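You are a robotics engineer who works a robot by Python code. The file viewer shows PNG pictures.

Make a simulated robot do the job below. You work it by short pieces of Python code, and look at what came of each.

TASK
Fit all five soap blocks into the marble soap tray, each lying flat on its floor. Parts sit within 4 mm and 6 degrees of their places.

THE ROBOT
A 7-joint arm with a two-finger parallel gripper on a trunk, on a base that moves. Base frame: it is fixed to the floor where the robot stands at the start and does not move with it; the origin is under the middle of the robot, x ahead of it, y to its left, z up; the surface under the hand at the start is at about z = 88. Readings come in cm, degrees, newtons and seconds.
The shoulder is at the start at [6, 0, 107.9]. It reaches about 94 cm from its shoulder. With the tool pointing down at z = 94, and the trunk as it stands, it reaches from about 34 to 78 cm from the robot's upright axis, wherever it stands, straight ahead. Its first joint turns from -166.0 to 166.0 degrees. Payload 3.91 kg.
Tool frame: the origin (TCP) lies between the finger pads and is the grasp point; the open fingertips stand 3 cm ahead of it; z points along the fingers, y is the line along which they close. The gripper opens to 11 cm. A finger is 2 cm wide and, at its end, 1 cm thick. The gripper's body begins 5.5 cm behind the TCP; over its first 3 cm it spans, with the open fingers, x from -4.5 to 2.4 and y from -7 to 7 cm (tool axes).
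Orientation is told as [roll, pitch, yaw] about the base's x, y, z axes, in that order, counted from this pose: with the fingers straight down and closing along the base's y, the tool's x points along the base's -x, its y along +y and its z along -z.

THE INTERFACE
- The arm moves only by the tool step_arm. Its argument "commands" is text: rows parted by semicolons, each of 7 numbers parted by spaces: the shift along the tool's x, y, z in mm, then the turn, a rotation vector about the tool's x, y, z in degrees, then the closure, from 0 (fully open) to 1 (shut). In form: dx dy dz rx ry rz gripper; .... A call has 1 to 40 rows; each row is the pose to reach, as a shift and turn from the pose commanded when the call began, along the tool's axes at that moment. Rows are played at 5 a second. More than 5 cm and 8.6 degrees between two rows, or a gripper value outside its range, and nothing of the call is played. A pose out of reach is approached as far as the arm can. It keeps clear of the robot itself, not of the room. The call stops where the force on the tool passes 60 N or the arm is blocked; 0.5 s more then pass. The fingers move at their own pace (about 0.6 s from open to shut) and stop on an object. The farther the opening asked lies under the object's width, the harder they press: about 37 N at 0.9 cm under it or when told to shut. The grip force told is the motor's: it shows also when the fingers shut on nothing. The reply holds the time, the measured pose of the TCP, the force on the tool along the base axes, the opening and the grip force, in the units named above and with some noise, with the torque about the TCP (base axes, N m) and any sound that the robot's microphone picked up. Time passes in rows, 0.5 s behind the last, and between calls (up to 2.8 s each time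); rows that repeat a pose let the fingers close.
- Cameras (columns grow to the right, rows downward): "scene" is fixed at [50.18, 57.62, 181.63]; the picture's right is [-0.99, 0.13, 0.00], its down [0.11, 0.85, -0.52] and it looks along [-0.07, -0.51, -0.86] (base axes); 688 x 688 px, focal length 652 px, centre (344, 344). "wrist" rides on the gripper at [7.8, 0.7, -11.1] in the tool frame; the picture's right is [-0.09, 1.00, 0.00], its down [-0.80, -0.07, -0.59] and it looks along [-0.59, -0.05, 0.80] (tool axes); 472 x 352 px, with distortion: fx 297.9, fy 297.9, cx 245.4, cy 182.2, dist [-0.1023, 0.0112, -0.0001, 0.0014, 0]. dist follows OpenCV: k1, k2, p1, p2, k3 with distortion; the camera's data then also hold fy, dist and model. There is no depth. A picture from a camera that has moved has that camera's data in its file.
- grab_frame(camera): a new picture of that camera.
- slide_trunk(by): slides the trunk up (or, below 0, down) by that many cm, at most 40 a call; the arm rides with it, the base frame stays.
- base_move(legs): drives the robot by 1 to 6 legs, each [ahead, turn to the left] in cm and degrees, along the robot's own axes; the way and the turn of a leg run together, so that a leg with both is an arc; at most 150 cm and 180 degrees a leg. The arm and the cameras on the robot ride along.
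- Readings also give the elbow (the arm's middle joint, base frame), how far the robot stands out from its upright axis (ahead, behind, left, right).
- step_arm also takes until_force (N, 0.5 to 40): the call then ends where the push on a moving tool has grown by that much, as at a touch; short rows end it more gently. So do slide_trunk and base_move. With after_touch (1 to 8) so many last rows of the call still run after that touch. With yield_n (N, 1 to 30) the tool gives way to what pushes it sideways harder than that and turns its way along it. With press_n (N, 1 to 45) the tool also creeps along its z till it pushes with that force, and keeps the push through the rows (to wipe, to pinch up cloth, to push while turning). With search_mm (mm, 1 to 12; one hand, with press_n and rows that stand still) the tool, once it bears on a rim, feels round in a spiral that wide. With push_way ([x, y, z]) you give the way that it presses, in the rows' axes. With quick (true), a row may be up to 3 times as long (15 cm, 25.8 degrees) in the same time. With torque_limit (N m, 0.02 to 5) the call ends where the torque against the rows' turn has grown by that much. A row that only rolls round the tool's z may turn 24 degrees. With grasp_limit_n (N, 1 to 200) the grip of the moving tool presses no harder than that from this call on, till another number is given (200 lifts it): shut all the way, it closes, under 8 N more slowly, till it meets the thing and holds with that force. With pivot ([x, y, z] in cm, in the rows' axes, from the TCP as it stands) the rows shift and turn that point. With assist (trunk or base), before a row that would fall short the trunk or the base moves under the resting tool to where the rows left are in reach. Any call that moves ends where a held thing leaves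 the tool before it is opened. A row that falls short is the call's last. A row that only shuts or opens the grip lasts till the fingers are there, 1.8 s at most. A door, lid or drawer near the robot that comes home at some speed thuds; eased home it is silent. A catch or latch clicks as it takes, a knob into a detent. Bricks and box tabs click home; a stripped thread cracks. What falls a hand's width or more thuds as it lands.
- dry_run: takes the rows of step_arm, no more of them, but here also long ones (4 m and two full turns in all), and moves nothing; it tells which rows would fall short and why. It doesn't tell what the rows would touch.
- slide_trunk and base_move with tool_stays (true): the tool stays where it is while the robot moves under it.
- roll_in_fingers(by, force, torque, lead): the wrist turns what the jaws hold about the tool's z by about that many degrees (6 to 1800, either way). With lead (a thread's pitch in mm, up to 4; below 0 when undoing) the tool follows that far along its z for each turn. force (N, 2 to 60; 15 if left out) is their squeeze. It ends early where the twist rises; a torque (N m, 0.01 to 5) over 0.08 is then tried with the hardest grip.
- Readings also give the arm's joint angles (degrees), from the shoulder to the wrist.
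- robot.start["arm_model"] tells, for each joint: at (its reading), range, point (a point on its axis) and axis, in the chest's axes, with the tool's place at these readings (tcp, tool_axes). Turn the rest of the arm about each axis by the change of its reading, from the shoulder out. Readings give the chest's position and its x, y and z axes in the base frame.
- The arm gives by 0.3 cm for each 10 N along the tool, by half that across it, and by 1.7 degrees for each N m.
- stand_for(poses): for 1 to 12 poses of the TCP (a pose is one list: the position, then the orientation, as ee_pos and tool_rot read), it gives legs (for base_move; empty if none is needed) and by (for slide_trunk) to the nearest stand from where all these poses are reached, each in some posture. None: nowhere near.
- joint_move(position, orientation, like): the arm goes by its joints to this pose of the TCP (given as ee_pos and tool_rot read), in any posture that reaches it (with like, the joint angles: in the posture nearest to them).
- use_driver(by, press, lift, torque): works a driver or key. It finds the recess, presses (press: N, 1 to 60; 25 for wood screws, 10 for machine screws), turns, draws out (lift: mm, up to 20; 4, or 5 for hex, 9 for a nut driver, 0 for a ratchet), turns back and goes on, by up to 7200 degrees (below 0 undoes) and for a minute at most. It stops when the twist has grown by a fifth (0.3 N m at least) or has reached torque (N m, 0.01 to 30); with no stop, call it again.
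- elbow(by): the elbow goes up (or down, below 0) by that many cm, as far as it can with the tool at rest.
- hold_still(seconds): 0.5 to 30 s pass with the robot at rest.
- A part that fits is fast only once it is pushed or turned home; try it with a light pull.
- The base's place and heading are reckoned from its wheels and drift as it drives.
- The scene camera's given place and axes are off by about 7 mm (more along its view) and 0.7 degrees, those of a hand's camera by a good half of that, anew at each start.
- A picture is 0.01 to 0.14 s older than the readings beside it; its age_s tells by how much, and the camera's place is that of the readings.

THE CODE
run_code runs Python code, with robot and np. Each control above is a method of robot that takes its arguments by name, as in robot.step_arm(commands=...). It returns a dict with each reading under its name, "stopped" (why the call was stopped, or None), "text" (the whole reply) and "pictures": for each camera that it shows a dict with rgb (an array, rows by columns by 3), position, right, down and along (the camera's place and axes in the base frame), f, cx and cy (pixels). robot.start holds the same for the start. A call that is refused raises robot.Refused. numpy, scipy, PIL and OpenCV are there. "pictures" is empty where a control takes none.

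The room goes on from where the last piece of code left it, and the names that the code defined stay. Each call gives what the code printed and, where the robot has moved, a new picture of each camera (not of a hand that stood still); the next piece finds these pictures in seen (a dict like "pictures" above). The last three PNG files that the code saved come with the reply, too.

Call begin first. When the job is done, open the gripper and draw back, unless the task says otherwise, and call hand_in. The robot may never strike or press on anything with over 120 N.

Request:
begin()

```text
The code runs in /workdir/runs/start0.
clock: 0.0
ee_pos: [41.97, -21.94, 116.05]
tool_rot: [0.0, 0.0, 0.0]
wrist_force: [-0.2, 0.8, 0.0]
torque: [0.01, 0.0, 0.02]
finger_gap: 10.97
gripper_force: 0.1
joint angles: [9.6, 7.0, -24.0, 104.2, 3.0, 69.4, -34.4]
elbow: [13.64, -2.61, 144.95]
trunk travel left (down, up): [-52.4, 8.6]
robot x, y, heading: [-0.64, 0.13, -0.0]
stands out: [47.3, 25.0, 25.8, 29.0]
chest position: [0.0, -0.04, 107.95]
chest axes: [[1.0, 0.0, 0.0], [0.0, 1.0, 0.0], [0.0, 0.0, 1.0]]
at 0 s; pictures: scene, wrist
```

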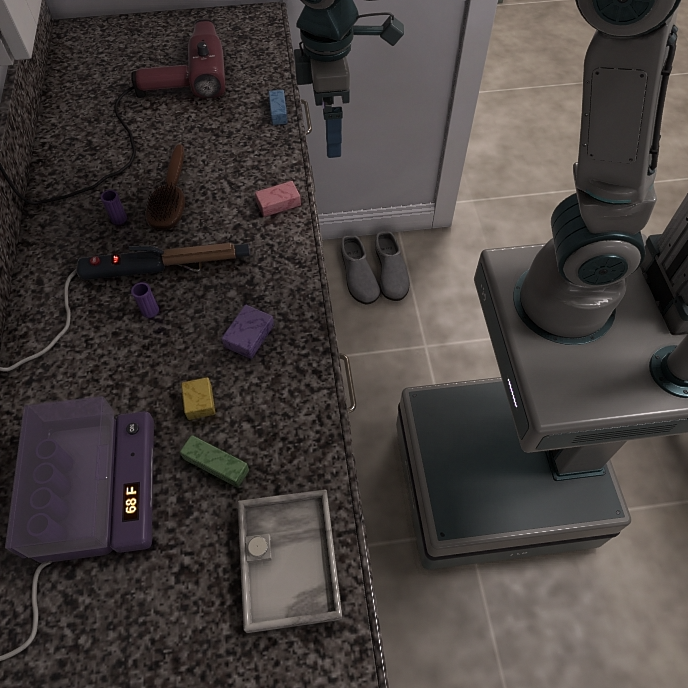

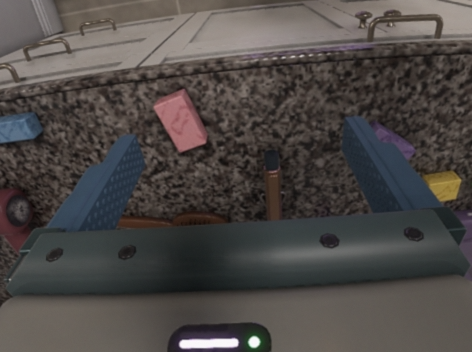

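```python
from PIL import Image
import cv2, json
st=robot.start
print(st.keys())
for k,v in st.items():
    if k not in('pictures',): print(k,v)
for c,p in st['pictures'].items():
    print(c,{k:v for k,v in p.items() if k!='rgb'})
im=st['pictures']['scene']['rgb']
def crop(im,x0,y0,x1,y1,s,name):
    a=cv2.resize(im[y0:y1,x0:x1],None,fx=s,fy=s,interpolation=cv2.INTER_CUBIC)
    Image.fromarray(a).save(name)
crop(im,160,420,380,660,4,'a.png')
crop(im,160,280,340,500,4,'b.png')
crop(im,200,70,340,240,5,'c.png')
```

```text
dict_keys(['stopped', 'text', 'clock', 'ee_pos', 'tool_rot', 'wrist_force', 'torque', 'finger_gap', 'gripper_force', 'joint angles', 'elbow', 'trunk travel left (down, up)', 'robot x, y, heading', 'stands out', 'chest position', 'chest axes', 'pictures', 'arm_model'])
stopped None
text clock: 0.0
ee_pos: [41.97, -21.94, 116.05]
tool_rot: [0.0, 0.0, 0.0]
wrist_force: [-0.2, 0.8, 0.0]
torque: [0.01, 0.0, 0.02]
finger_gap: 10.97
gripper_force: 0.1
joint angles: [9.6, 7.0, -24.0, 104.2, 3.0, 69.4, -34.4]
elbow: [13.64, -2.61, 144.95]
trunk travel left (down, up): [-52.4, 8.6]
robot x, y, heading: [-0.64, 0.13, -0.0]
stands out: [47.3, 25.0, 25.8, 29.0]
chest position: [0.0, -0.04, 107.95]
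chest axes: [[1.0, 0.0, 0.0], [0.0, 1.0, 0.0], [0.0, 0.0, 1.0]]
clock 0.0
ee_pos [41.97, -21.94, 116.05]
tool_rot [0.0, 0.0, 0.0]
wrist_force [-0.2, 0.8, 0.0]
torque [0.01, 0.0, 0.02]
finger_gap 10.97
gripper_force 0.1
joint angles [9.6, 7.0, -24.0, 104.2, 3.0, 69.4, -34.4]
elbow [13.64, -2.61, 144.95]
trunk travel left (down, up) [-52.4, 8.6]
robot x, y, heading [-0.64, 0.13, -0.0]
stands out [47.3, 25.0, 25.8, 29.0]
chest position [0.0, -0.04, 107.95]
chest axes [[1.0, 0.0, 0.0], [0.0, 1.0, 0.0], [0.0, 0.0, 1.0]]
arm_model {'at': [9.56, 7.01, -23.96, 104.17, 3.03, 69.45, -34.43], 'range': [[-164.0, 164.0], [-84.0, 118.0], [-147.0, 147.0], [2.0, 147.0], [-164.0, 164.0], [-115.0, 115.0], [-172.0, 172.0]], 'point': [[6.0, 0.0, -15.99], [6.0, 0.0, 0.01], [7.37, -0.23, 11.32], [13.69, -2.86, 37.3], [23.55, -9.37, 36.9], [41.93, -21.97, 28.55], [41.93, -21.97, 21.55]], 'axis': [[0.0, 0.0, -1.0], [0.1661, 0.9861, 0.0], [0.1203, -0.0203, 0.9925], [0.5492, 0.8342, -0.0495], [0.7724, -0.5294, -0.3511], [0.5653, 0.8249, 0.0], [0.0, 0.0001, -1.0]], 'slides': [False, False, False, False, False, False, False], 'tcp': [41.93, -21.97, 8.05], 'tool_axes': [[-1.0, 0.0, 0.0], [0.0, 1.0, 0.0001], [0.0, 0.0001, -1.0]]}
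scene {'position': array([ 50.18,  57.62, 181.63]), 'right': array([-0.992 ,  0.1264,  0.    ]), 'down': array([ 0.1082,  0.8495, -0.5163]), 'along': array([-0.0653, -0.5121, -0.8564]), 'f': 651.7, 'cx': 344.0, 'cy': 344.0, 'age_s': 0.115}
wrist {'position': array([ 34.13, -21.23, 127.23]), 'right': array([ 0.0875,  0.9961, -0.0011]), 'down': array([ 0.8013, -0.0698,  0.594 ]), 'along': array([ 0.5917, -0.0529, -0.8044]), 'f': 297.9, 'cx': 245.4, 'cy': 182.2, 'fy': 297.9, 'dist': array([-1.023e-01,  1.120e-02, -1.000e-04,  1.400e-03,  0.000e+00]), 'model': 'radial', 'age_s': 0.1}
at 0 s; pictures: a.png, b.png, c.png
```

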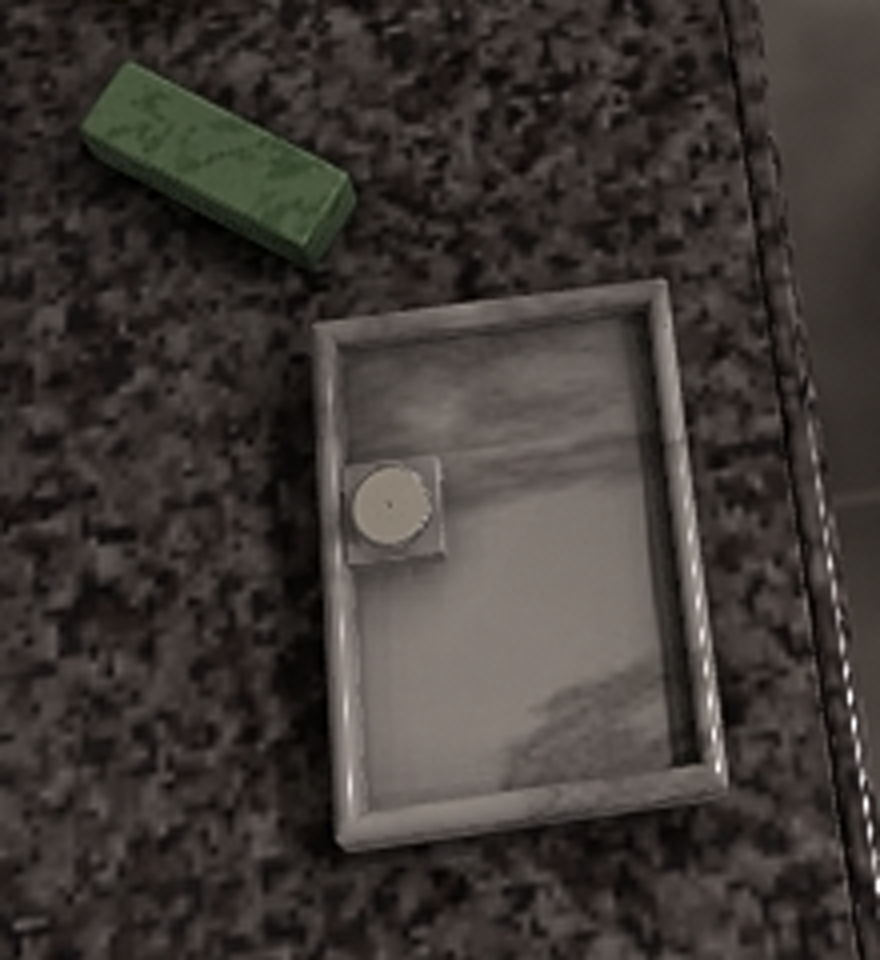

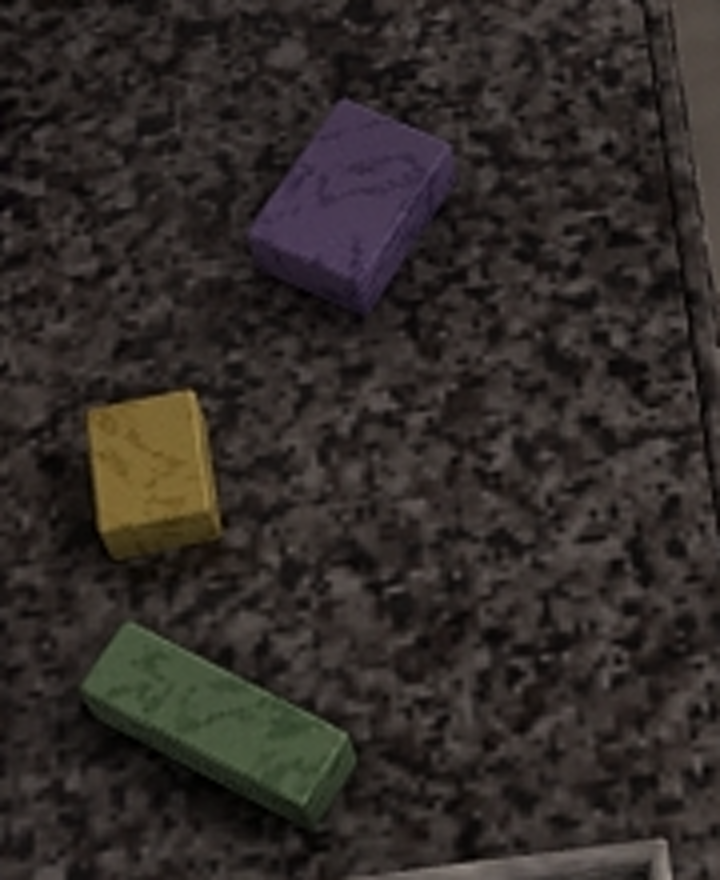

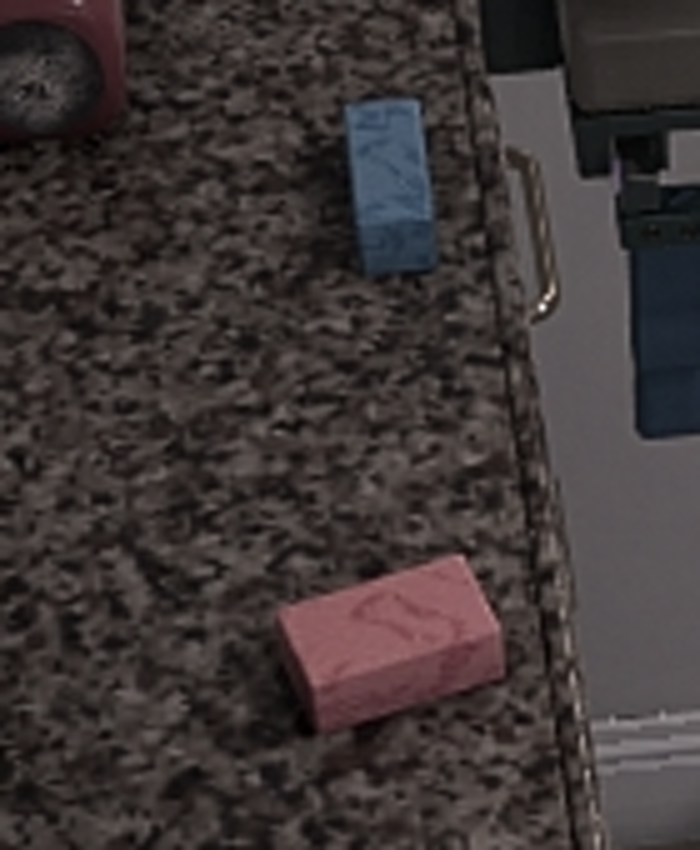

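```python
from scipy.spatial.transform import Rotation as Rot
np.set_printoptions(precision=2,suppress=True,linewidth=150)
def ray(p,uv):
    uv=np.atleast_2d(np.array(uv,float))
    if 'dist' in p:
        K=np.array([[p['f'],0,p['cx']],[0,p.get('fy',p['f']),p['cy']],[0,0,1]])
        n=cv2.undistortPointsIter(uv.reshape(-1,1,2),K,np.array(p['dist']),None,None,(3,50,1e-9)).reshape(-1,2)
    else:
        n=(uv-[p['cx'],p['cy']])/p['f']
    return n[:,:1]*p['right']+n[:,1:]*p['down']+p['along']
def bp(p,uv,z):
    d=ray(p,uv); t=(z-p['position'][2])/d[:,2]
    return p['position']+t[:,None]*d
def proj(p,X):
    X=np.atleast_2d(np.array(X,float))-p['position']
    M=np.array([p['right'],p['down'],p['along']]).T
    c=np.linalg.solve(M,X.T).T
    x=c[:,0]/c[:,2];y=c[:,1]/c[:,2]
    if 'dist' in p:
        k1,k2,p1,p2,k3=p['dist'];r2=x*x+y*y;s=1+k1*r2+k2*r2*r2+k3*r2**3
        x,y=x*s+2*p1*x*y+p2*(r2+2*x*x),y*s+p1*(r2+2*y*y)+2*p2*x*y
    return np.c_[x*p['f']+p['cx'],y*p.get('fy',p['f'])+p['cy']]
S0=st['pictures']['scene']
def show(name,pts,o,s,z):
    uv=(np.array(pts)+.5)/s-.5+o
    P=bp(S0,uv,z)
    print(name,P[:,:2].tolist().__repr__()[:0],P[:,:2].mean(0),'sides',np.linalg.norm(P-np.roll(P,-1,0),axis=1),'ang',[round(float(np.degrees(np.arctan2(*(P[(i+1)%4]-P[i])[[1,0]]))),1) for i in range(4)])
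    return P
print(show('tray out',[(315,325),(665,281),(727,790),(340,842)],(160,420),4,90))
print(show('tray in',[(337,345),(647,306),(703,765),(360,815)],(160,420),4,90))
print(show('post',[(345,463),(440,455),(445,553),(350,563)],(160,420),4,90))
show('green',[(130,63),(350,175),(305,245),(82,128)],(160,420),4,90.5)
show('yellow',[(88,408),(192,390),(208,510),(100,530)],(160,280),4,90.5)
show('purple',[(345,100),(455,148),(362,283),(248,235)],(160,280),4,90.5)
show('pink',[(278,608),(462,555),(500,628),(315,685)],(200,70),5,90.5)
show('blue',[(346,103),(420,98),(432,220),(357,224)],(200,70),5,90.5)
print(bp(S0,[(292,50),(320,230),(384,680)],88))
```

```text
tray out  [55.18 35.59] sides [12.63 17.31 12.65 17.25] ang [-179.9, 90.3, -0.1, -89.8]
[[61.53 26.96 90.  ]
 [48.91 26.94 90.  ]
 [48.82 44.25 90.  ]
 [61.47 44.22 90.  ]]
tray in  [55.18 35.61] sides [11.13 15.61 11.28 15.69] ang [-179.9, 90.5, 0.5, -90.0]
[[60.79 27.79 90.  ]
 [49.65 27.78 90.  ]
 [49.51 43.38 90.  ]
 [60.79 43.49 90.  ]]
post  [59.07 33.78] sides [3.31 3.36 3.25 3.42] ang [177.5, 89.0, -1.4, -90.0]
[[60.71 32.02 90.  ]
 [57.4  32.16 90.  ]
 [57.46 35.51 90.  ]
 [60.71 35.44 90.  ]]
green  [64.83 20.13] sides [9.69 3.02 9.76 2.98] ang [145.5, 54.6, -34.7, -126.8]
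yellow  [67.24  9.3 ] sides [4.1  5.38 4.15 5.41] ang [-175.9, 95.5, 4.5, -85.1]
purple  [58.64 -2.12] sides [5.38 7.39 5.36 7.55] ang [145.8, 55.3, -32.5, -124.5]
pink  [ 51.54 -31.58] sides [7.42 4.12 7.41 4.25] ang [-165.3, 105.5, 15.7, -74.3]
blue  [ 49.62 -57.72] sides [3.16 7.78 3.11 7.71] ang [178.7, 89.1, -2.7, -90.5]
[[ 44.93 -78.35  88.  ]
 [ 44.35 -23.7   88.  ]
 [ 44.31  52.09  88.  ]]
at 0 s; pictures: none, as the robot has not moved
```

```python
R0=np.diag([-1.,1,-1])
def Rof(rpy): return Rot.from_euler('xyz',rpy,degrees=True).as_matrix()@R0
def rpyof(R): return Rot.from_matrix(R@R0).as_euler('xyz',degrees=True)
G={'p':np.array(st['ee_pos']),'R':Rof(st['tool_rot']),'g':0.0,'last':st}
def rows_to(p,R,g,step=2.5,rstep=6,hold=1):
    p0,Rc=G['p'],G['R']
    d=Rc.T@(np.array(p,float)-p0)*10
    rv=Rot.from_matrix(Rc.T@R).as_rotvec(degrees=True)
    n=int(max(1,np.ceil(np.linalg.norm(d)/10/step),np.ceil(np.linalg.norm(rv)/rstep)))
    rows=[]
    for i in range(1,n+1):
        s=i/n
        rows.append(list(d*s)+list(rv*s)+[g])
    rows+= [rows[-1]]*hold
    return rows
def fmt(rows): return '; '.join(' '.join('%.3f'%v for v in r) for r in rows)
def brief(r):
    print('t',r['clock'],'pos',r['ee_pos'],'rot',r['tool_rot'],'F',r['wrist_force'],'gap',r['finger_gap'],'gf',r['gripper_force'],'stop',r['stopped'])
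def move(p=None,rpy=None,g=None,step=2.5,rstep=6,hold=1,quiet=False,**kw):
    p=G['p'] if p is None else np.array(p,float)
    R=G['R'] if rpy is None else (Rof(rpy) if np.ndim(rpy)==1 else rpy)
    g=G['g'] if g is None else g
    rows=rows_to(p,R,g,step,rstep,hold)
    assert len(rows)<=40,len(rows)
    r=robot.step_arm(commands=fmt(rows),**kw)
    G['g']=g;G['last']=r
    if r['stopped'] or np.linalg.norm(np.array(r['ee_pos'])-p)>1.0:
        G['p']=np.array(r['ee_pos']);G['R']=Rof(r['tool_rot']);print('!!',r['text'])
    else:
        G['p']=p.copy();G['R']=R
    if not quiet: brief(r)
    return r
def dry(p,rpy):
    R=Rof(rpy) if np.ndim(rpy)==1 else rpy
    r=robot.dry_run(commands=fmt(rows_to(p,R,G['g'],5,8,0)))
    print(r['text'])
dry([50,35,112],[0,0,0])
dry([58,35,106],[0,30,0])
r=move([50,35,114],[0,0,0],step=3.5)
print(r['text']); print(r['pictures'].keys())
```

```text
every row is in reach
every row is in reach
t 4.0 pos [49.98, 34.98, 113.96] rot [-0.1, 0.0, 0.0] F [0.0, -0.7, 0.2] gap 10.97 gf 0.1 stop None
clock: 4.0
ee_pos: [49.98, 34.98, 113.96]
tool_rot: [-0.1, 0.0, 0.0]
wrist_force: [0.0, -0.7, 0.2]
torque: [-0.01, 0.0, 0.01]
finger_gap: 10.97
gripper_force: 0.1
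joint angles: [-34.5, 28.4, 6.0, 76.3, -3.0, 75.5, 40.6]
elbow: [23.44, 12.57, 139.8]
joints allow a turn about the tool's z of: [170.0, -250.0]
trunk travel left (down, up): [-52.4, 8.6]
robot x, y, heading: [-0.64, 0.13, -0.0]
stands out: [55.5, 25.0, 41.9, 25.8]
chest position: [-0.01, -0.05, 107.96]
chest axes: [[1.0, 0.0001, 0.0001], [-0.0001, 1.0, 0.0001], [-0.0001, -0.0001, 1.0]]
dict_keys([])
at 4 s; pictures: scene, wrist
```

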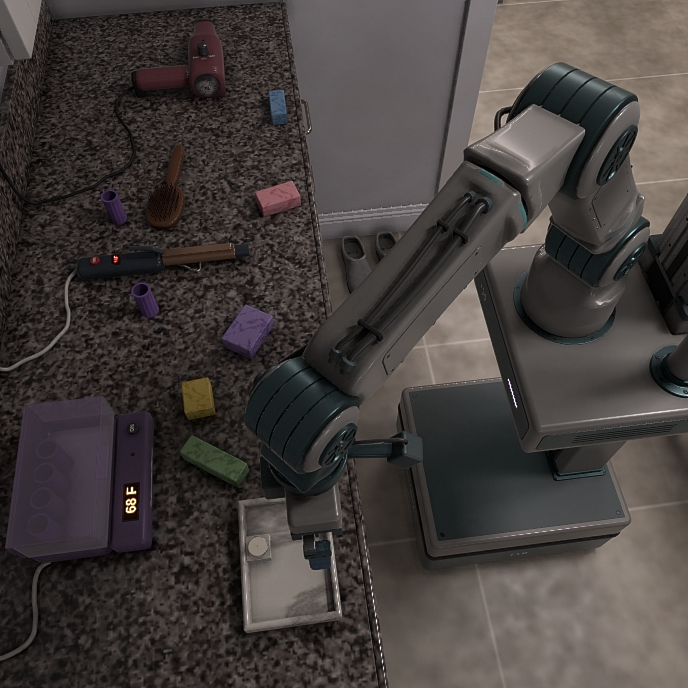

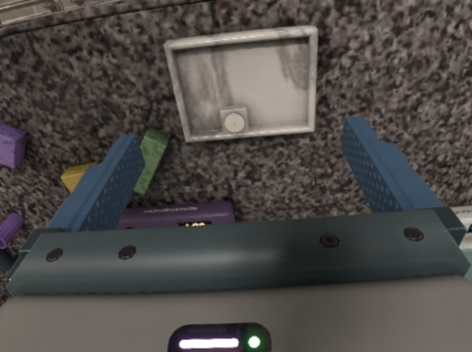

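```python
V=[]
def snap(tag,save=None,s=2.5):
    r=robot.grab_frame(camera='wrist')
    p=r['pictures']['wrist']
    v=dict(tag=tag,pic=p,pos=r.get('ee_pos'),rot=r.get('tool_rot'),gap=r.get('finger_gap'),cp=G['p'].copy(),cR=G['R'].copy())
    V.append(v)
    if save: crop(p['rgb'],0,0,472,352,s,save)
    return v
r=robot.grab_frame(camera='wrist'); print(r.keys(), r['text'])
v=snap('t0')
move([54,35.5,103],[0,0,0]); v=snap('t1','a.png')
move([54,35.5,98],[0,0,0]); v=snap('t2','b.png')
print(v['pos'],v['rot'],v['pic']['position'])
```

```text
dict_keys(['stopped', 'text', 'taken', 'pictures']) taken
t 5.7 pos [53.7, 35.56, 102.91] rot [0.0, 0.0, 0.0] F [0.3, 0.9, 0.2] gap 10.97 gf 0.0 stop None
t 6.5 pos [53.85, 35.44, 97.93] rot [0.0, 0.0, 0.0] F [-0.6, 0.5, 1.2] gap 10.97 gf 0.0 stop None
None None [ 46.13  36.16 109.14]
at 7 s; pictures: scene, wrist, a.png, b.png
```

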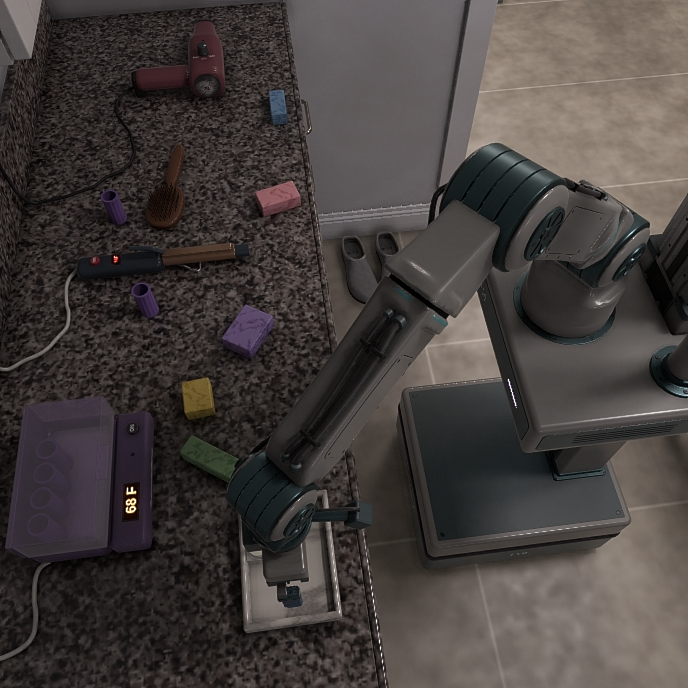

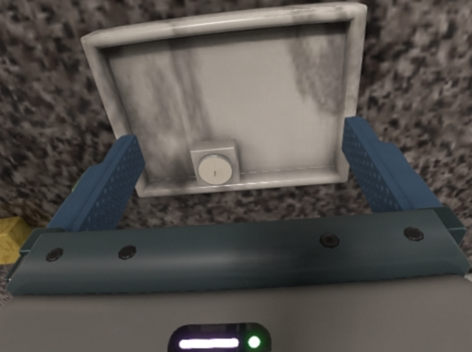

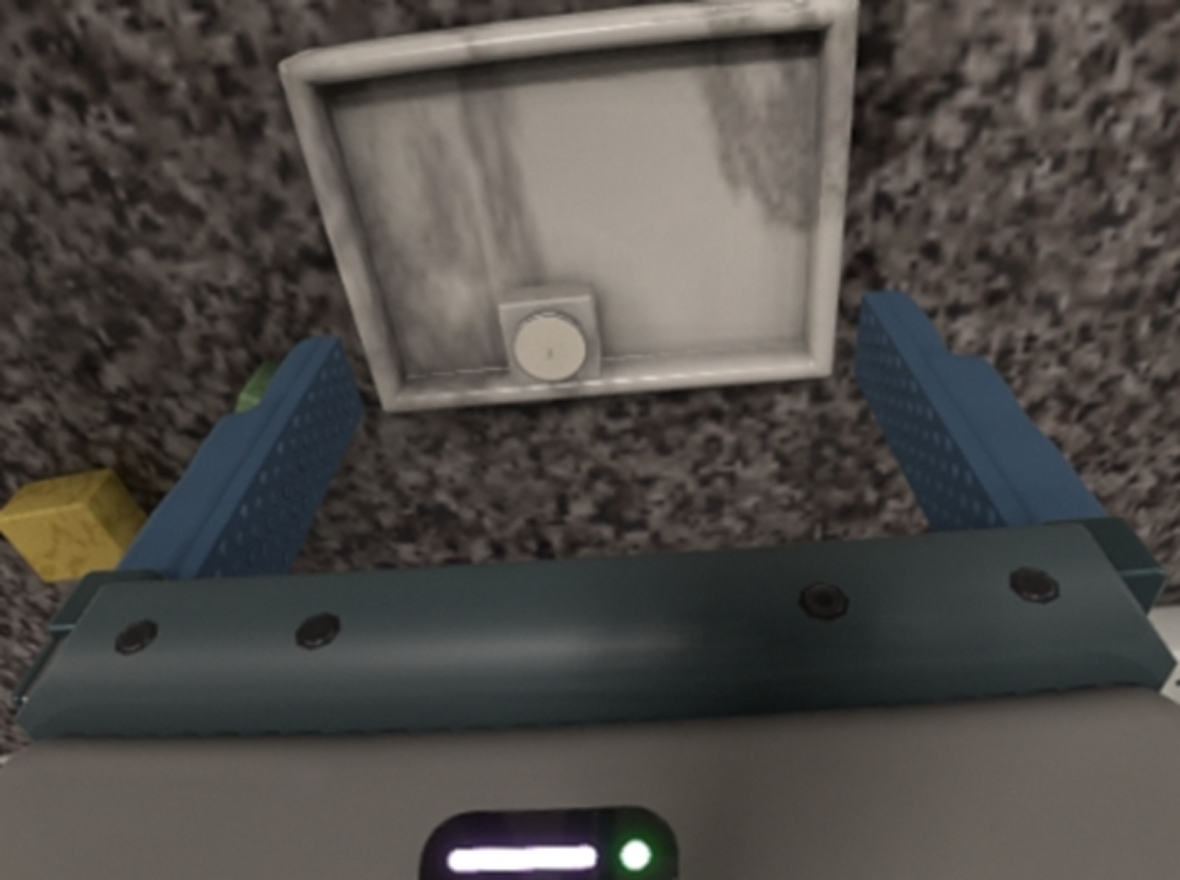

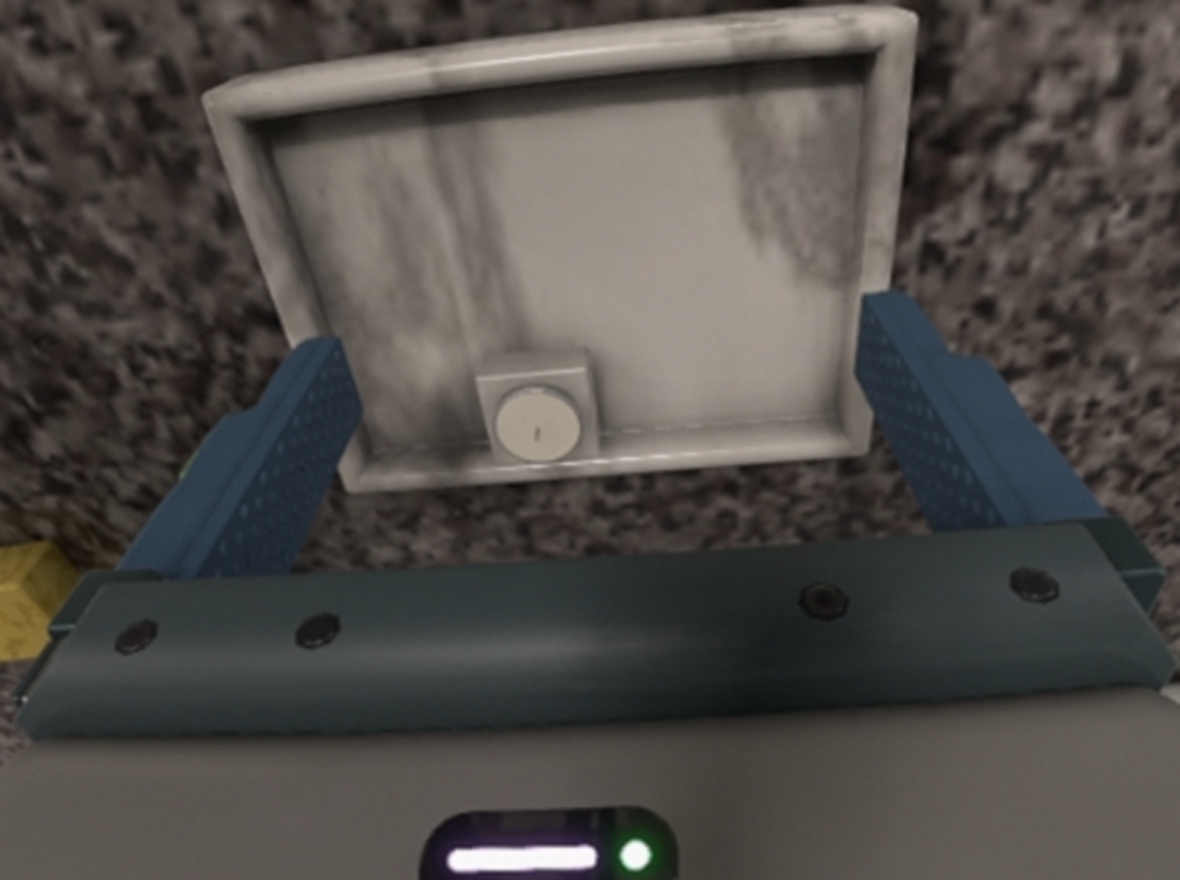

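```python
V=[]
def snap(tag,save=None,s=2.5,wait=0.8):
    h=robot.hold_still(seconds=wait)
    r=robot.grab_frame(camera='wrist')
    p=r['pictures']['wrist']
    v=dict(tag=tag,pic=p,pos=np.array(h['ee_pos']),rot=np.array(h['tool_rot']),gap=h['finger_gap'],cp=G['p'].copy(),cR=G['R'].copy())
    V.append(v)
    print(tag,v['pos'],v['rot'],'err',v['pos']-G['p'])
    if save: crop(p['rgb'],0,0,472,352,s,save)
    return v
snap('tray0')
for i,(p,o) in enumerate([([54,35.5,104],[0,0,0]),([60,35.5,102],[0,20,0]),([55,36,102],[0,0,45]),([55,36,103],[0,0,90]),([55,35,103],[0,0,0]),([55,35,103],[0,0,-45]),([55,35,103],[0,0,-90])]):
    move(p,o,rstep=8,quiet=True); snap('tray%d'%(i+1))
def sheet(vs,name,cols=3):
    ims=[v['pic']['rgb'] for v in vs]
    while len(ims)%cols: ims.append(np.zeros_like(ims[0]))
    Image.fromarray(np.vstack([np.hstack(ims[i:i+cols]) for i in range(0,len(ims),cols)])).save(name)
sheet(V,'a.png')
print(G['last']['text'])
```

```text
tray0 [53.85 35.47 97.91] [0. 0. 0.] err [-0.15 -0.03 -0.09]
tray1 [ 53.94  35.42 104.06] [0. 0. 0.] err [-0.06 -0.08  0.06]
tray2 [ 60.    35.4  101.95] [-0.1 19.9  0. ] err [ 0.   -0.1  -0.05]
tray3 [ 54.8   35.83 101.88] [-0.1 -0.1 45.1] err [-0.2  -0.17 -0.12]
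tray4 [ 54.88  35.99 102.83] [-0.2  0.  89.9] err [-0.12 -0.01 -0.17]
tray5 [ 55.03  35.1  102.78] [-0.1 -0.1  0.2] err [ 0.03  0.1  -0.22]
tray6 [ 54.96  34.95 102.98] [ -0.2  -0.2 -44.8] err [-0.04 -0.05 -0.02]
tray7 [ 55.03  34.91 102.93] [ -0.2   0.1 -90. ] err [ 0.03 -0.09 -0.07]
clock: 23.6
ee_pos: [55.0, 34.95, 102.94]
tool_rot: [-0.2, 0.1, -90.1]
wrist_force: [-0.7, 0.2, 1.4]
torque: [0.03, -0.01, 0.01]
finger_gap: 10.97
gripper_force: 0.1
joint angles: [-45.4, 40.2, -16.3, 75.9, 11.8, 65.6, 118.0]
elbow: [25.91, 18.74, 134.62]
joints allow a turn about the tool's z of: [80.0, -330.0]
trunk travel left (down, up): [-52.4, 8.6]
robot x, y, heading: [-0.64, 0.13, -0.0]
stands out: [62.0, 25.0, 45.4, 25.8]
chest position: [0.0, -0.01, 107.95]
chest axes: [[1.0, 0.0, 0.0], [0.0, 1.0, -0.0003], [0.0, 0.0003, 1.0]]
at 24 s; pictures: scene, wrist, a.png
```

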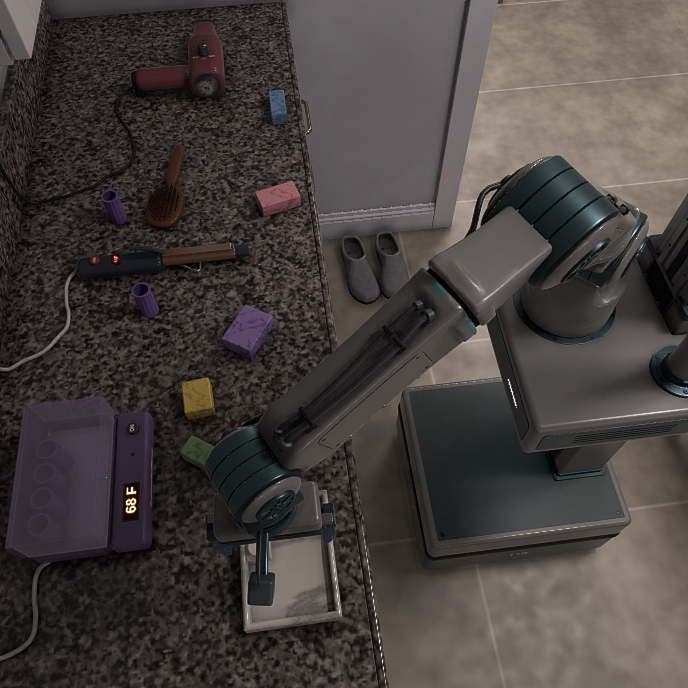

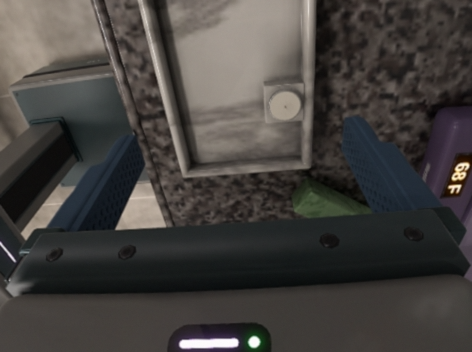

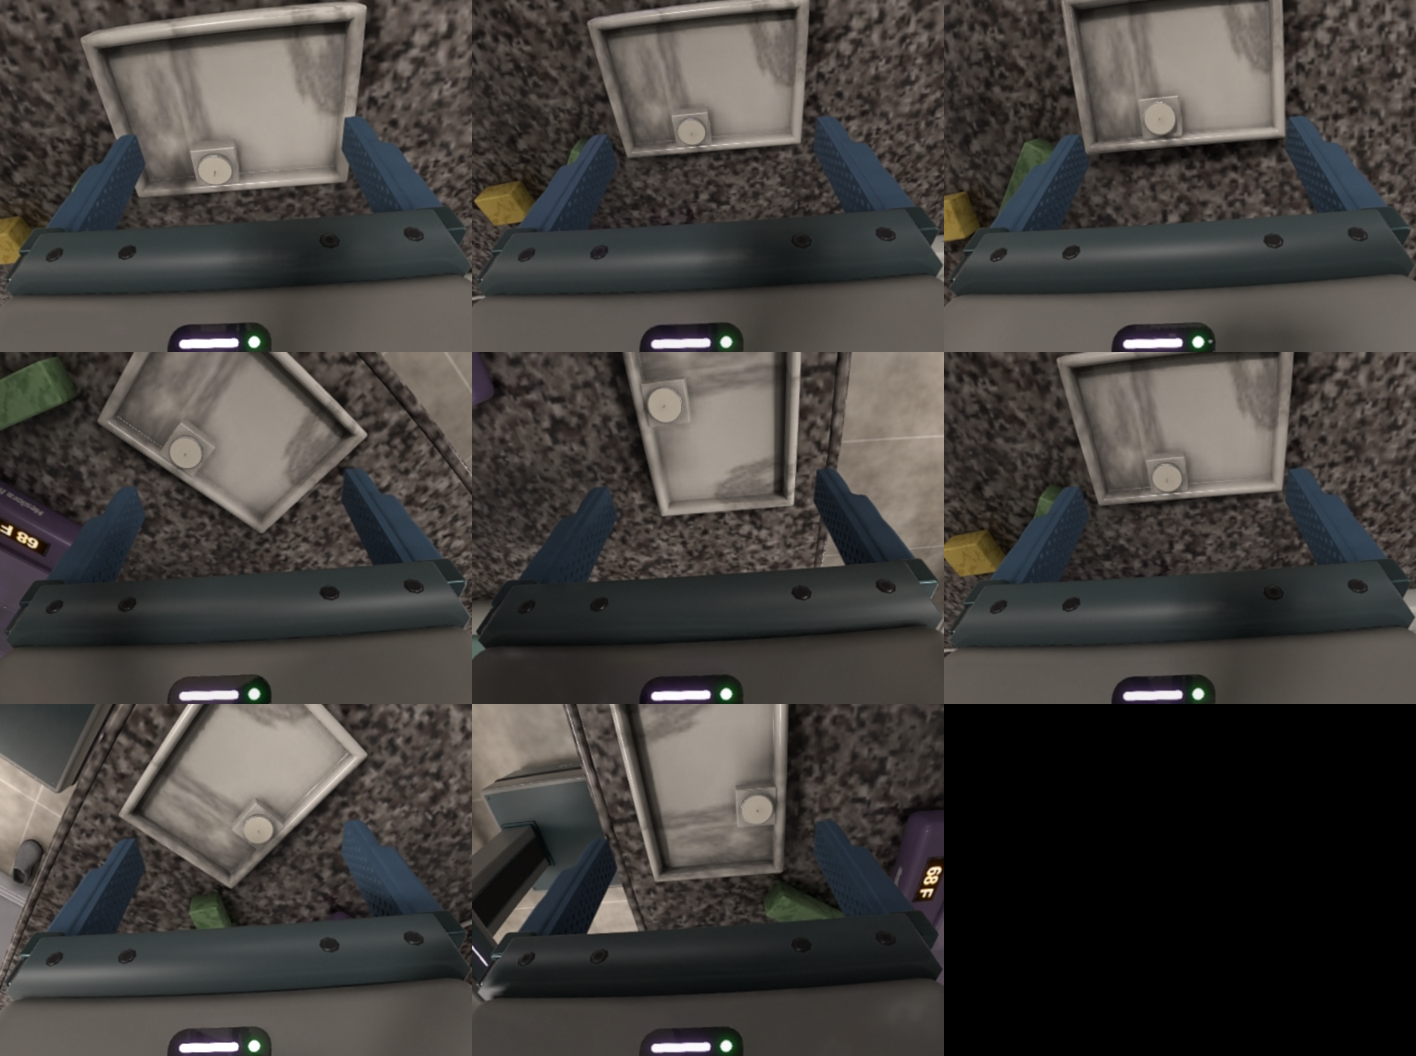

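```python
n0=len(V)
for i,(p,o) in enumerate([([55,40,101],[0,0,-90]),([62,22,102],[0,0,-60]),([64,13,101],[0,0,-60]),([63,19,100],[0,0,0]),([65,10,100],[0,0,0]),([62,16,101],[0,0,55]),([62,6,101],[0,0,70]),([57,-4,100],[0,0,55]),([57,-2,100],[0,0,0]),([57,0,100],[0,0,-35]),([59,3,102],[0,0,-90])]):
    move(p,o,rstep=8,quiet=True); snap('blk%d'%(i))
sheet(V[n0:],'a.png')
```

```text
blk0 [ 55.1   40.1  100.95] [ -0.2   0.1 -90. ] err [ 0.1   0.1  -0.05]
blk1 [ 61.84  21.97 102.13] [  0.    0.4 -59.9] err [-0.16 -0.03  0.13]
blk2 [ 64.02  12.78 101.14] [  0.    0.4 -59.9] err [ 0.02 -0.22  0.14]
blk3 [63.04 19.06 99.9 ] [-0.1  0.1  0. ] err [ 0.04  0.06 -0.1 ]
blk4 [65.13 10.08 99.79] [-0.1  0.1  0. ] err [ 0.13  0.08 -0.21]
blk5 [ 61.91  15.87 100.69] [-0.3  0.  54.6] err [-0.09 -0.13 -0.31]
blk6 [ 62.05   5.72 100.98] [-0.1  0.  70.2] err [ 0.05 -0.28 -0.02]
blk7 [57.06 -4.35 99.98] [ 0.  -0.2 55. ] err [ 0.06 -0.35 -0.02]
blk8 [57.02 -2.09 99.89] [ 0.  -0.1 -0.1] err [ 0.02 -0.09 -0.11]
blk9 [56.99 -0.04 99.9 ] [  0.   -0.2 -34.7] err [-0.01 -0.04 -0.1 ]
blk10 [ 58.82   3.   101.92] [  0.   -0.1 -89.7] err [-0.18  0.   -0.08]
at 51 s; pictures: scene, wrist, a.png
```

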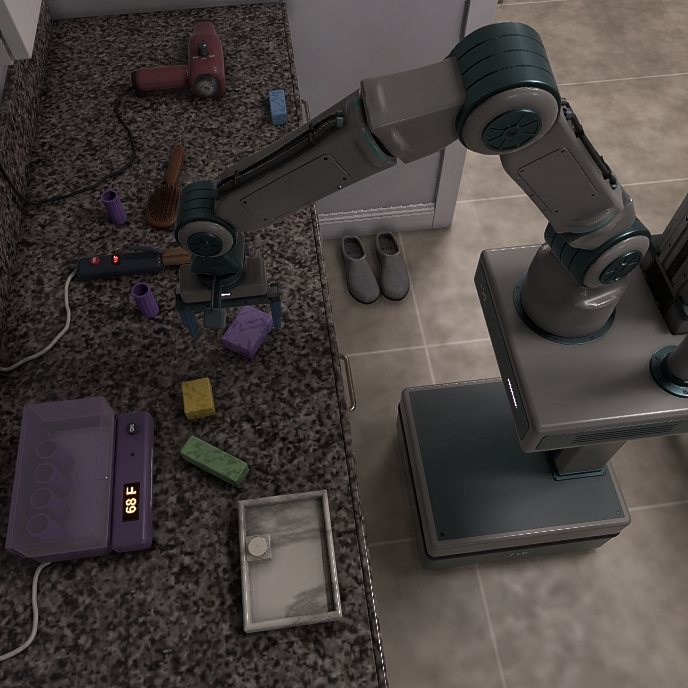

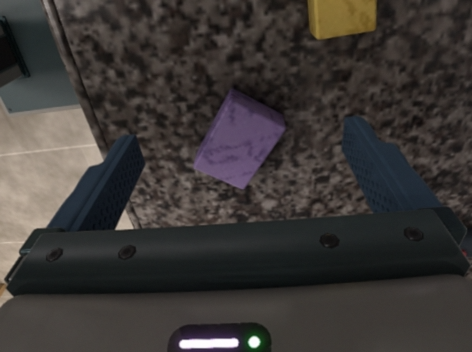

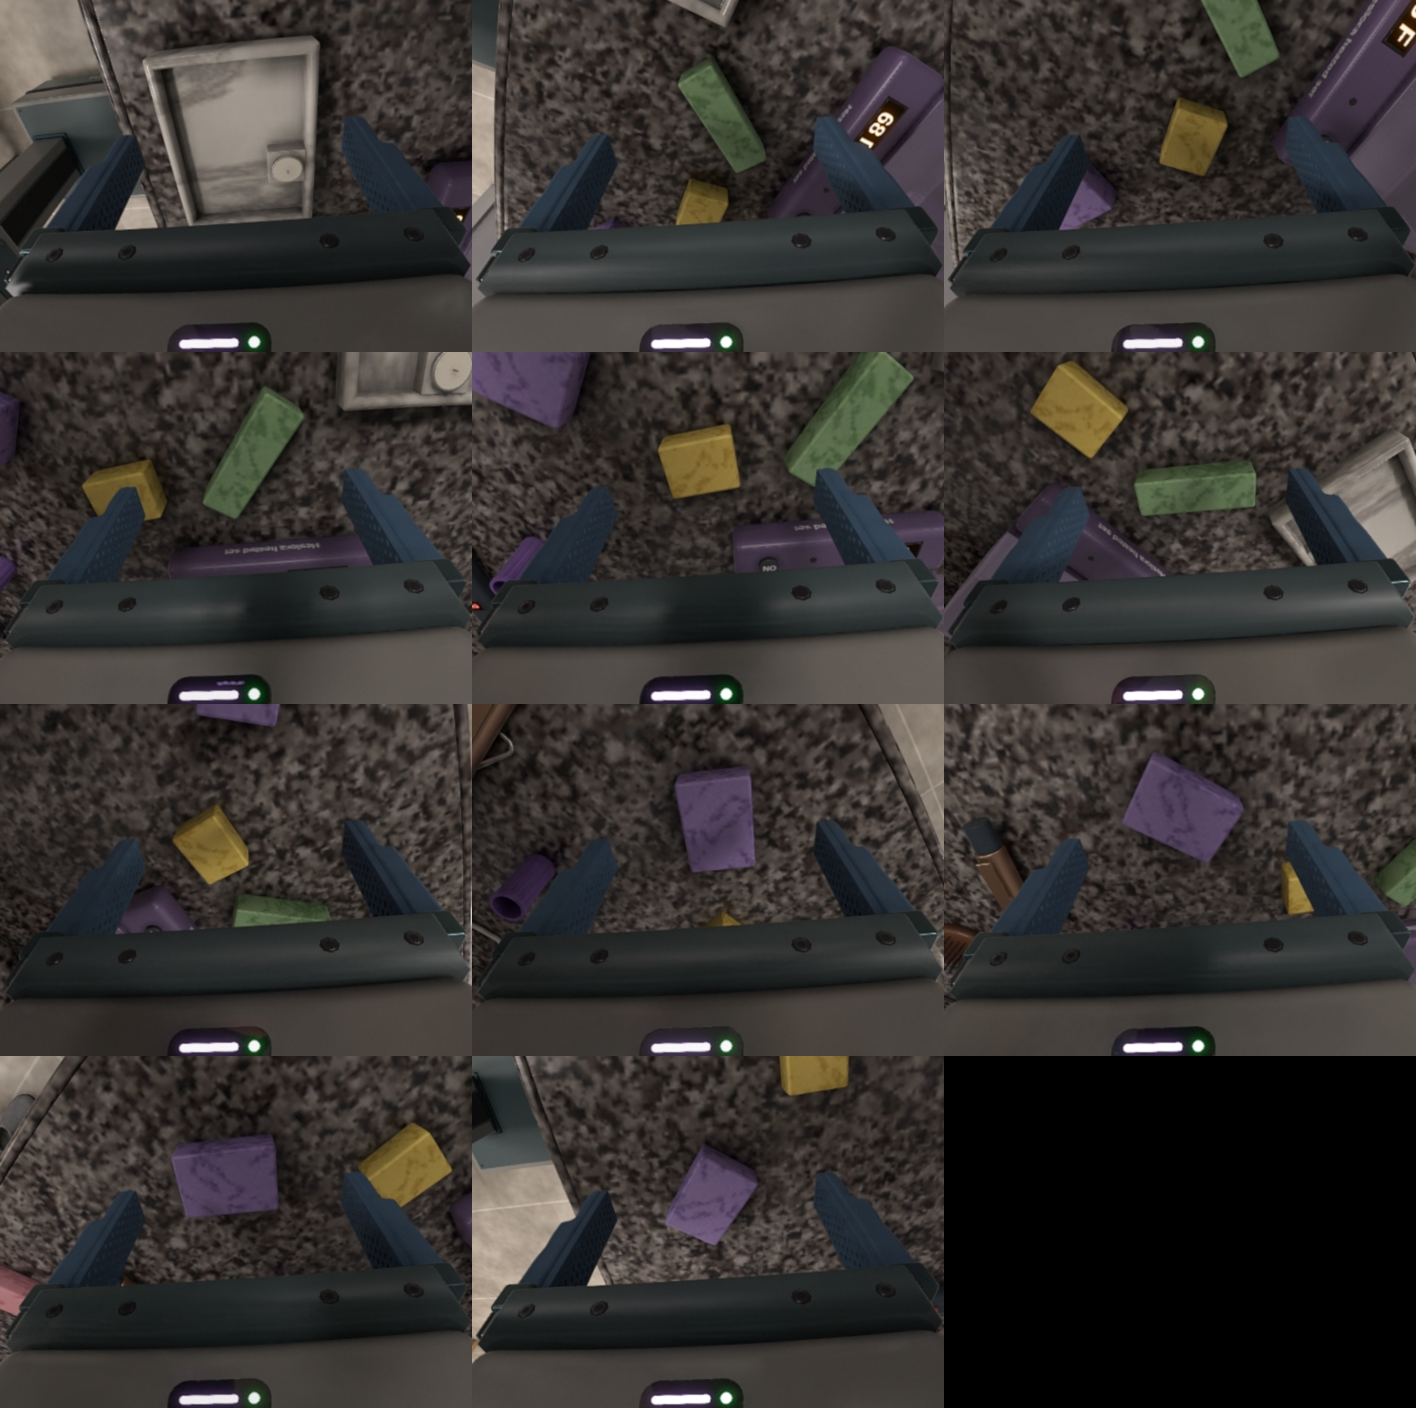

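```python
from scipy.optimize import least_squares
import time
gm=np.zeros((352,472),np.uint8)
cv2.fillPoly(gm,[np.array([(0,0),(471,0),(471,200),(440,203),(405,145),(368,110),(338,112),(336,155),(366,208),(124,222),(150,165),(140,128),(112,130),(78,165),(42,222),(0,225)])],1)
def corr(p,d):
    # d: rotvec(deg) in camera axes, shift (cm) in camera axes
    M=np.array([p['right'],p['down'],p['along']]).T
    U,_,Vt=np.linalg.svd(M);M=U@Vt
    M2=M@Rot.from_rotvec(d[:3],degrees=True).as_matrix()
    q=dict(p);q['position']=p['position']+M@d[3:6];q['right'],q['down'],q['along']=M2.T
    return q
def ortho(p,x0,x1,y0,y1,z,res,mask=None,interp=cv2.INTER_LINEAR):
    # rows: x ascending, cols: y ascending (same handedness as a view from above)
    xs=np.arange(x0,x1,res);ys=np.arange(y0,y1,res)
    X,Y=np.meshgrid(xs,ys,indexing='ij')
    P=np.c_[X.ravel(),Y.ravel(),np.full(X.size,z)]
    uv=proj(p,P).astype(np.float32)
    dd=(P-p['position']);c=dd@p['along']/np.linalg.norm(dd,axis=1)
    uv[c<0.6]=-100
    mu=uv[:,0].reshape(X.shape);mv=uv[:,1].reshape(X.shape)
    im=cv2.remap(p['rgb'],mu,mv,interp)
    m=cv2.remap(np.ones(p['rgb'].shape[:2],np.uint8) if mask is None else mask,mu,mv,cv2.INTER_NEAREST)
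    return im,m
def getmatches(pics,masks,z,box,srch=12,hw=14,pairs=None):
    x0,x1,y0,y1=box;res=0.1
    O=[]
    for p,mk in zip(pics,masks):
        im,m=ortho(p,x0,x1,y0,y1,z,res,mk)
        g=cv2.cvtColor(im,cv2.COLOR_RGB2GRAY).astype(np.float32)
        f=im.astype(np.float32);fb=cv2.GaussianBlur(f,(0,0),3)
        sat=(fb.max(2)-fb.min(2))/(fb.max(2)+1)
        bad=(sat>0.3)|(fb.mean(2)>105)
        m=m&~bad
        g=cv2.GaussianBlur(g,(0,0),1.0)
        O.append((g,cv2.erode(m.astype(np.uint8),np.ones((2*hw+3,2*hw+3),np.uint8))))
    out=[]
    for i in range(len(pics)):
        for j in range(i+1,len(pics)):
            if pairs is not None and not pairs(i,j): continue
            mm=O[i][1]&O[j][1]
            b=hw+srch+1
            for r in range(b,mm.shape[0]-b,16):
                for c in range(b,mm.shape[1]-b,16):
                    if not mm[r,c]: continue
                    T=O[i][0][r-hw:r+hw+1,c-hw:c+hw+1]
                    W=O[j][0][r-hw-srch:r+hw+srch+1,c-hw-srch:c+hw+srch+1]
                    n=cv2.matchTemplate(W,T,cv2.TM_CCOEFF_NORMED)
                    a,bb=np.unravel_index(n.argmax(),n.shape)
                    if n[a,bb]<0.8 or min(a,bb)==0 or max(a,bb)==2*srch: continue
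                    da=0.5*(n[a-1,bb]-n[a+1,bb])/(n[a-1,bb]-2*n[a,bb]+n[a+1,bb]);db=0.5*(n[a,bb-1]-n[a,bb+1])/(n[a,bb-1]-2*n[a,bb]+n[a,bb+1])
                    out.append((i,j,x0+r*res,y0+c*res,x0+(r+a+da-srch)*res,y0+(c+bb+db-srch)*res))
    out=np.array(out)
    I=out[:,0].astype(int);J=out[:,1].astype(int)
    ni=np.zeros((len(out),3));nj=ni.copy()
    for k,p in enumerate(pics):
        M=np.array([p['right'],p['down'],p['along']]).T
        for IDX,n,cols in((I,ni,[2,3]),(J,nj,[4,5])):
            s=IDX==k
            if s.any():
                c=np.linalg.solve(M,(np.c_[out[s][:,cols],np.full(s.sum(),z)]-p['position']).T).T
                n[s]=c/c[:,2:]
    return I,J,ni,nj,out
t=time.time()
pics=[v['pic'] for v in V]
I,J,ni,nj,out=getmatches(pics,[gm]*len(pics),88,(44,80,-20,58))
print(len(I),time.time()-t, np.percentile(np.linalg.norm(out[:,2:4]-out[:,4:6],axis=1),[10,50,90]))
def resid(pics2,z,I,J,ni,nj):
    Ms=np.array([np.array([p['right'],p['down'],p['along']]).T for p in pics2]);Cs=np.array([p['position'] for p in pics2])
    def f(I,n):
        d=np.einsum('nij,nj->ni',Ms[I],n);return Cs[I][:,:2]+d[:,:2]*((z-Cs[I][:,2])/d[:,2])[:,None]
    return f(I,ni)-f(J,nj)
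f=lambda x:resid([corr(p,x[:6]) for p in pics],x[6],I,J,ni,nj).ravel()
s=least_squares(f,np.r_[np.zeros(6),88],loss='soft_l1',f_scale=0.05)
print(np.round(s.x,3).tolist(),np.percentile(np.linalg.norm(s.fun.reshape(-1,2),axis=1),[10,50,90]).tolist())
D=s.x[:6];Z0=s.x[6]
```

```text
2621 4.911058187484741 [0.12 0.44 0.75]
[-0.605, 0.178, 0.024, 0.248, 0.162, -0.346, 88.395] [0.03518784873679985, 0.10969553885252685, 0.22177324047459887]
at 51 s; pictures: none, as the robot has not moved
```

```python
def Tcam(p):
    M=np.array([p['right'],p['down'],p['along']]).T
    return M,p['position']
# nominal mount
Ms=[];ts=[]
for v in V:
    M,c=Tcam(v['pic']);R=Rof(v['rot'])
    Ms.append(R.T@M);ts.append(R.T@(c-v['pos']))
print(np.mean(ts,0),np.std(ts,0)); print(np.round(np.mean(Ms,0),4).tolist(),np.std(Ms,0).max())
U,_,Vt=np.linalg.svd(np.mean(Ms,0));Mn=U@Vt;tn=np.mean(ts,0)
def toolpose(p):
    M,c=Tcam(p);U,_,Vt=np.linalg.svd(M);M=U@Vt
    R=M@Mn.T;return c-R@tn,R
def pert(p,e):
    # e: rotvec deg (base axes) about the TCP, shift cm
    pos,R=toolpose(p);Q=Rot.from_rotvec(e[:3],degrees=True).as_matrix()
    q=dict(p);q['position']=pos+e[3:6]+Q@(p['position']-pos)
    for k in('right','down','along'):q[k]=Q@p[k]
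    return q
pics1=[corr(p,D) for p in pics]
I,J,ni,nj,out=getmatches(pics1,[gm]*len(pics),Z0,(44,80,-20,58),srch=6)
print(len(I))
N=len(pics)
def build(x): return [corr(pert(p,x[7+6*k:13+6*k]),x[:6]) for k,p in enumerate(pics)]
def f(x):
    r=resid(build(x),x[6],I,J,ni,nj).ravel()/0.04
    r=r/np.sqrt(np.sqrt(1+r*r))
    e=x[7:].reshape(-1,6)/np.array([.15,.15,.15,.06,.06,.06])
    return np.r_[r*0.5,e.ravel()]
t=time.time()
s=least_squares(f,np.r_[D,Z0,np.zeros(6*N)],max_nfev=15)
print(time.time()-t)
x=s.x;print(np.round(x[:7],3).tolist());print(x[7:].reshape(-1,6))
print(np.percentile(np.linalg.norm(resid(build(x),x[6],I,J,ni,nj),axis=1),[10,50,90]).tolist())
print(np.sqrt(np.diag(np.linalg.inv(s.jac.T@s.jac)))[:7].tolist())
```

```text
[  7.8    0.75 -11.28] [0.08 0.1  0.09]
[[-0.0881, -0.8009, -0.5923], [0.9961, -0.0708, -0.0524], [0.0, -0.5946, 0.804]] 0.0012031671550892845
2780
6.636846303939819
[-0.543, 0.163, 0.033, 0.26, 0.226, -0.385, 88.424]
[[ 0.07  0.04 -0.02 -0.04  0.03  0.03]
 [-0.02 -0.02  0.01 -0.02 -0.06  0.07]
 [ 0.07 -0.03  0.04 -0.01  0.12 -0.06]
 [-0.03  0.02  0.07  0.04  0.02 -0.04]
 [-0.06  0.08 -0.03 -0.   -0.09  0.03]
 [-0.06  0.03 -0.05  0.02 -0.02  0.05]
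 [-0.03  0.    0.06 -0.02 -0.01 -0.01]
 [-0.09 -0.04  0.03  0.03 -0.03  0.04]
 [ 0.01  0.02 -0.04 -0.06  0.01 -0.  ]
 [-0.05 -0.03 -0.   -0.01 -0.09 -0.  ]
 [ 0.1   0.01 -0.03  0.    0.01 -0.02]
 [-0.02 -0.05 -0.03  0.06  0.05  0.02]
 [-0.05 -0.1  -0.04  0.06  0.06  0.07]
 [-0.02 -0.01 -0.06  0.07 -0.02  0.02]
 [-0.04 -0.07 -0.02  0.01 -0.06 -0.01]
 [-0.01  0.    0.06 -0.05  0.01 -0.11]
 [ 0.03 -0.05  0.02  0.    0.03  0.06]
 [ 0.02  0.05  0.02 -0.07  0.01 -0.09]
 [ 0.06 -0.01 -0.01 -0.02  0.03 -0.04]]
[0.0033133949039847277, 0.00983240585469336, 0.026386048215091225]
[0.0448086670639112, 0.051524815805369585, 0.060112579800013104, 0.024668362701301426, 0.11866278677762787, 0.16235780477022313, 0.19772058637929352]
at 51 s; pictures: none, as the robot has not moved
```

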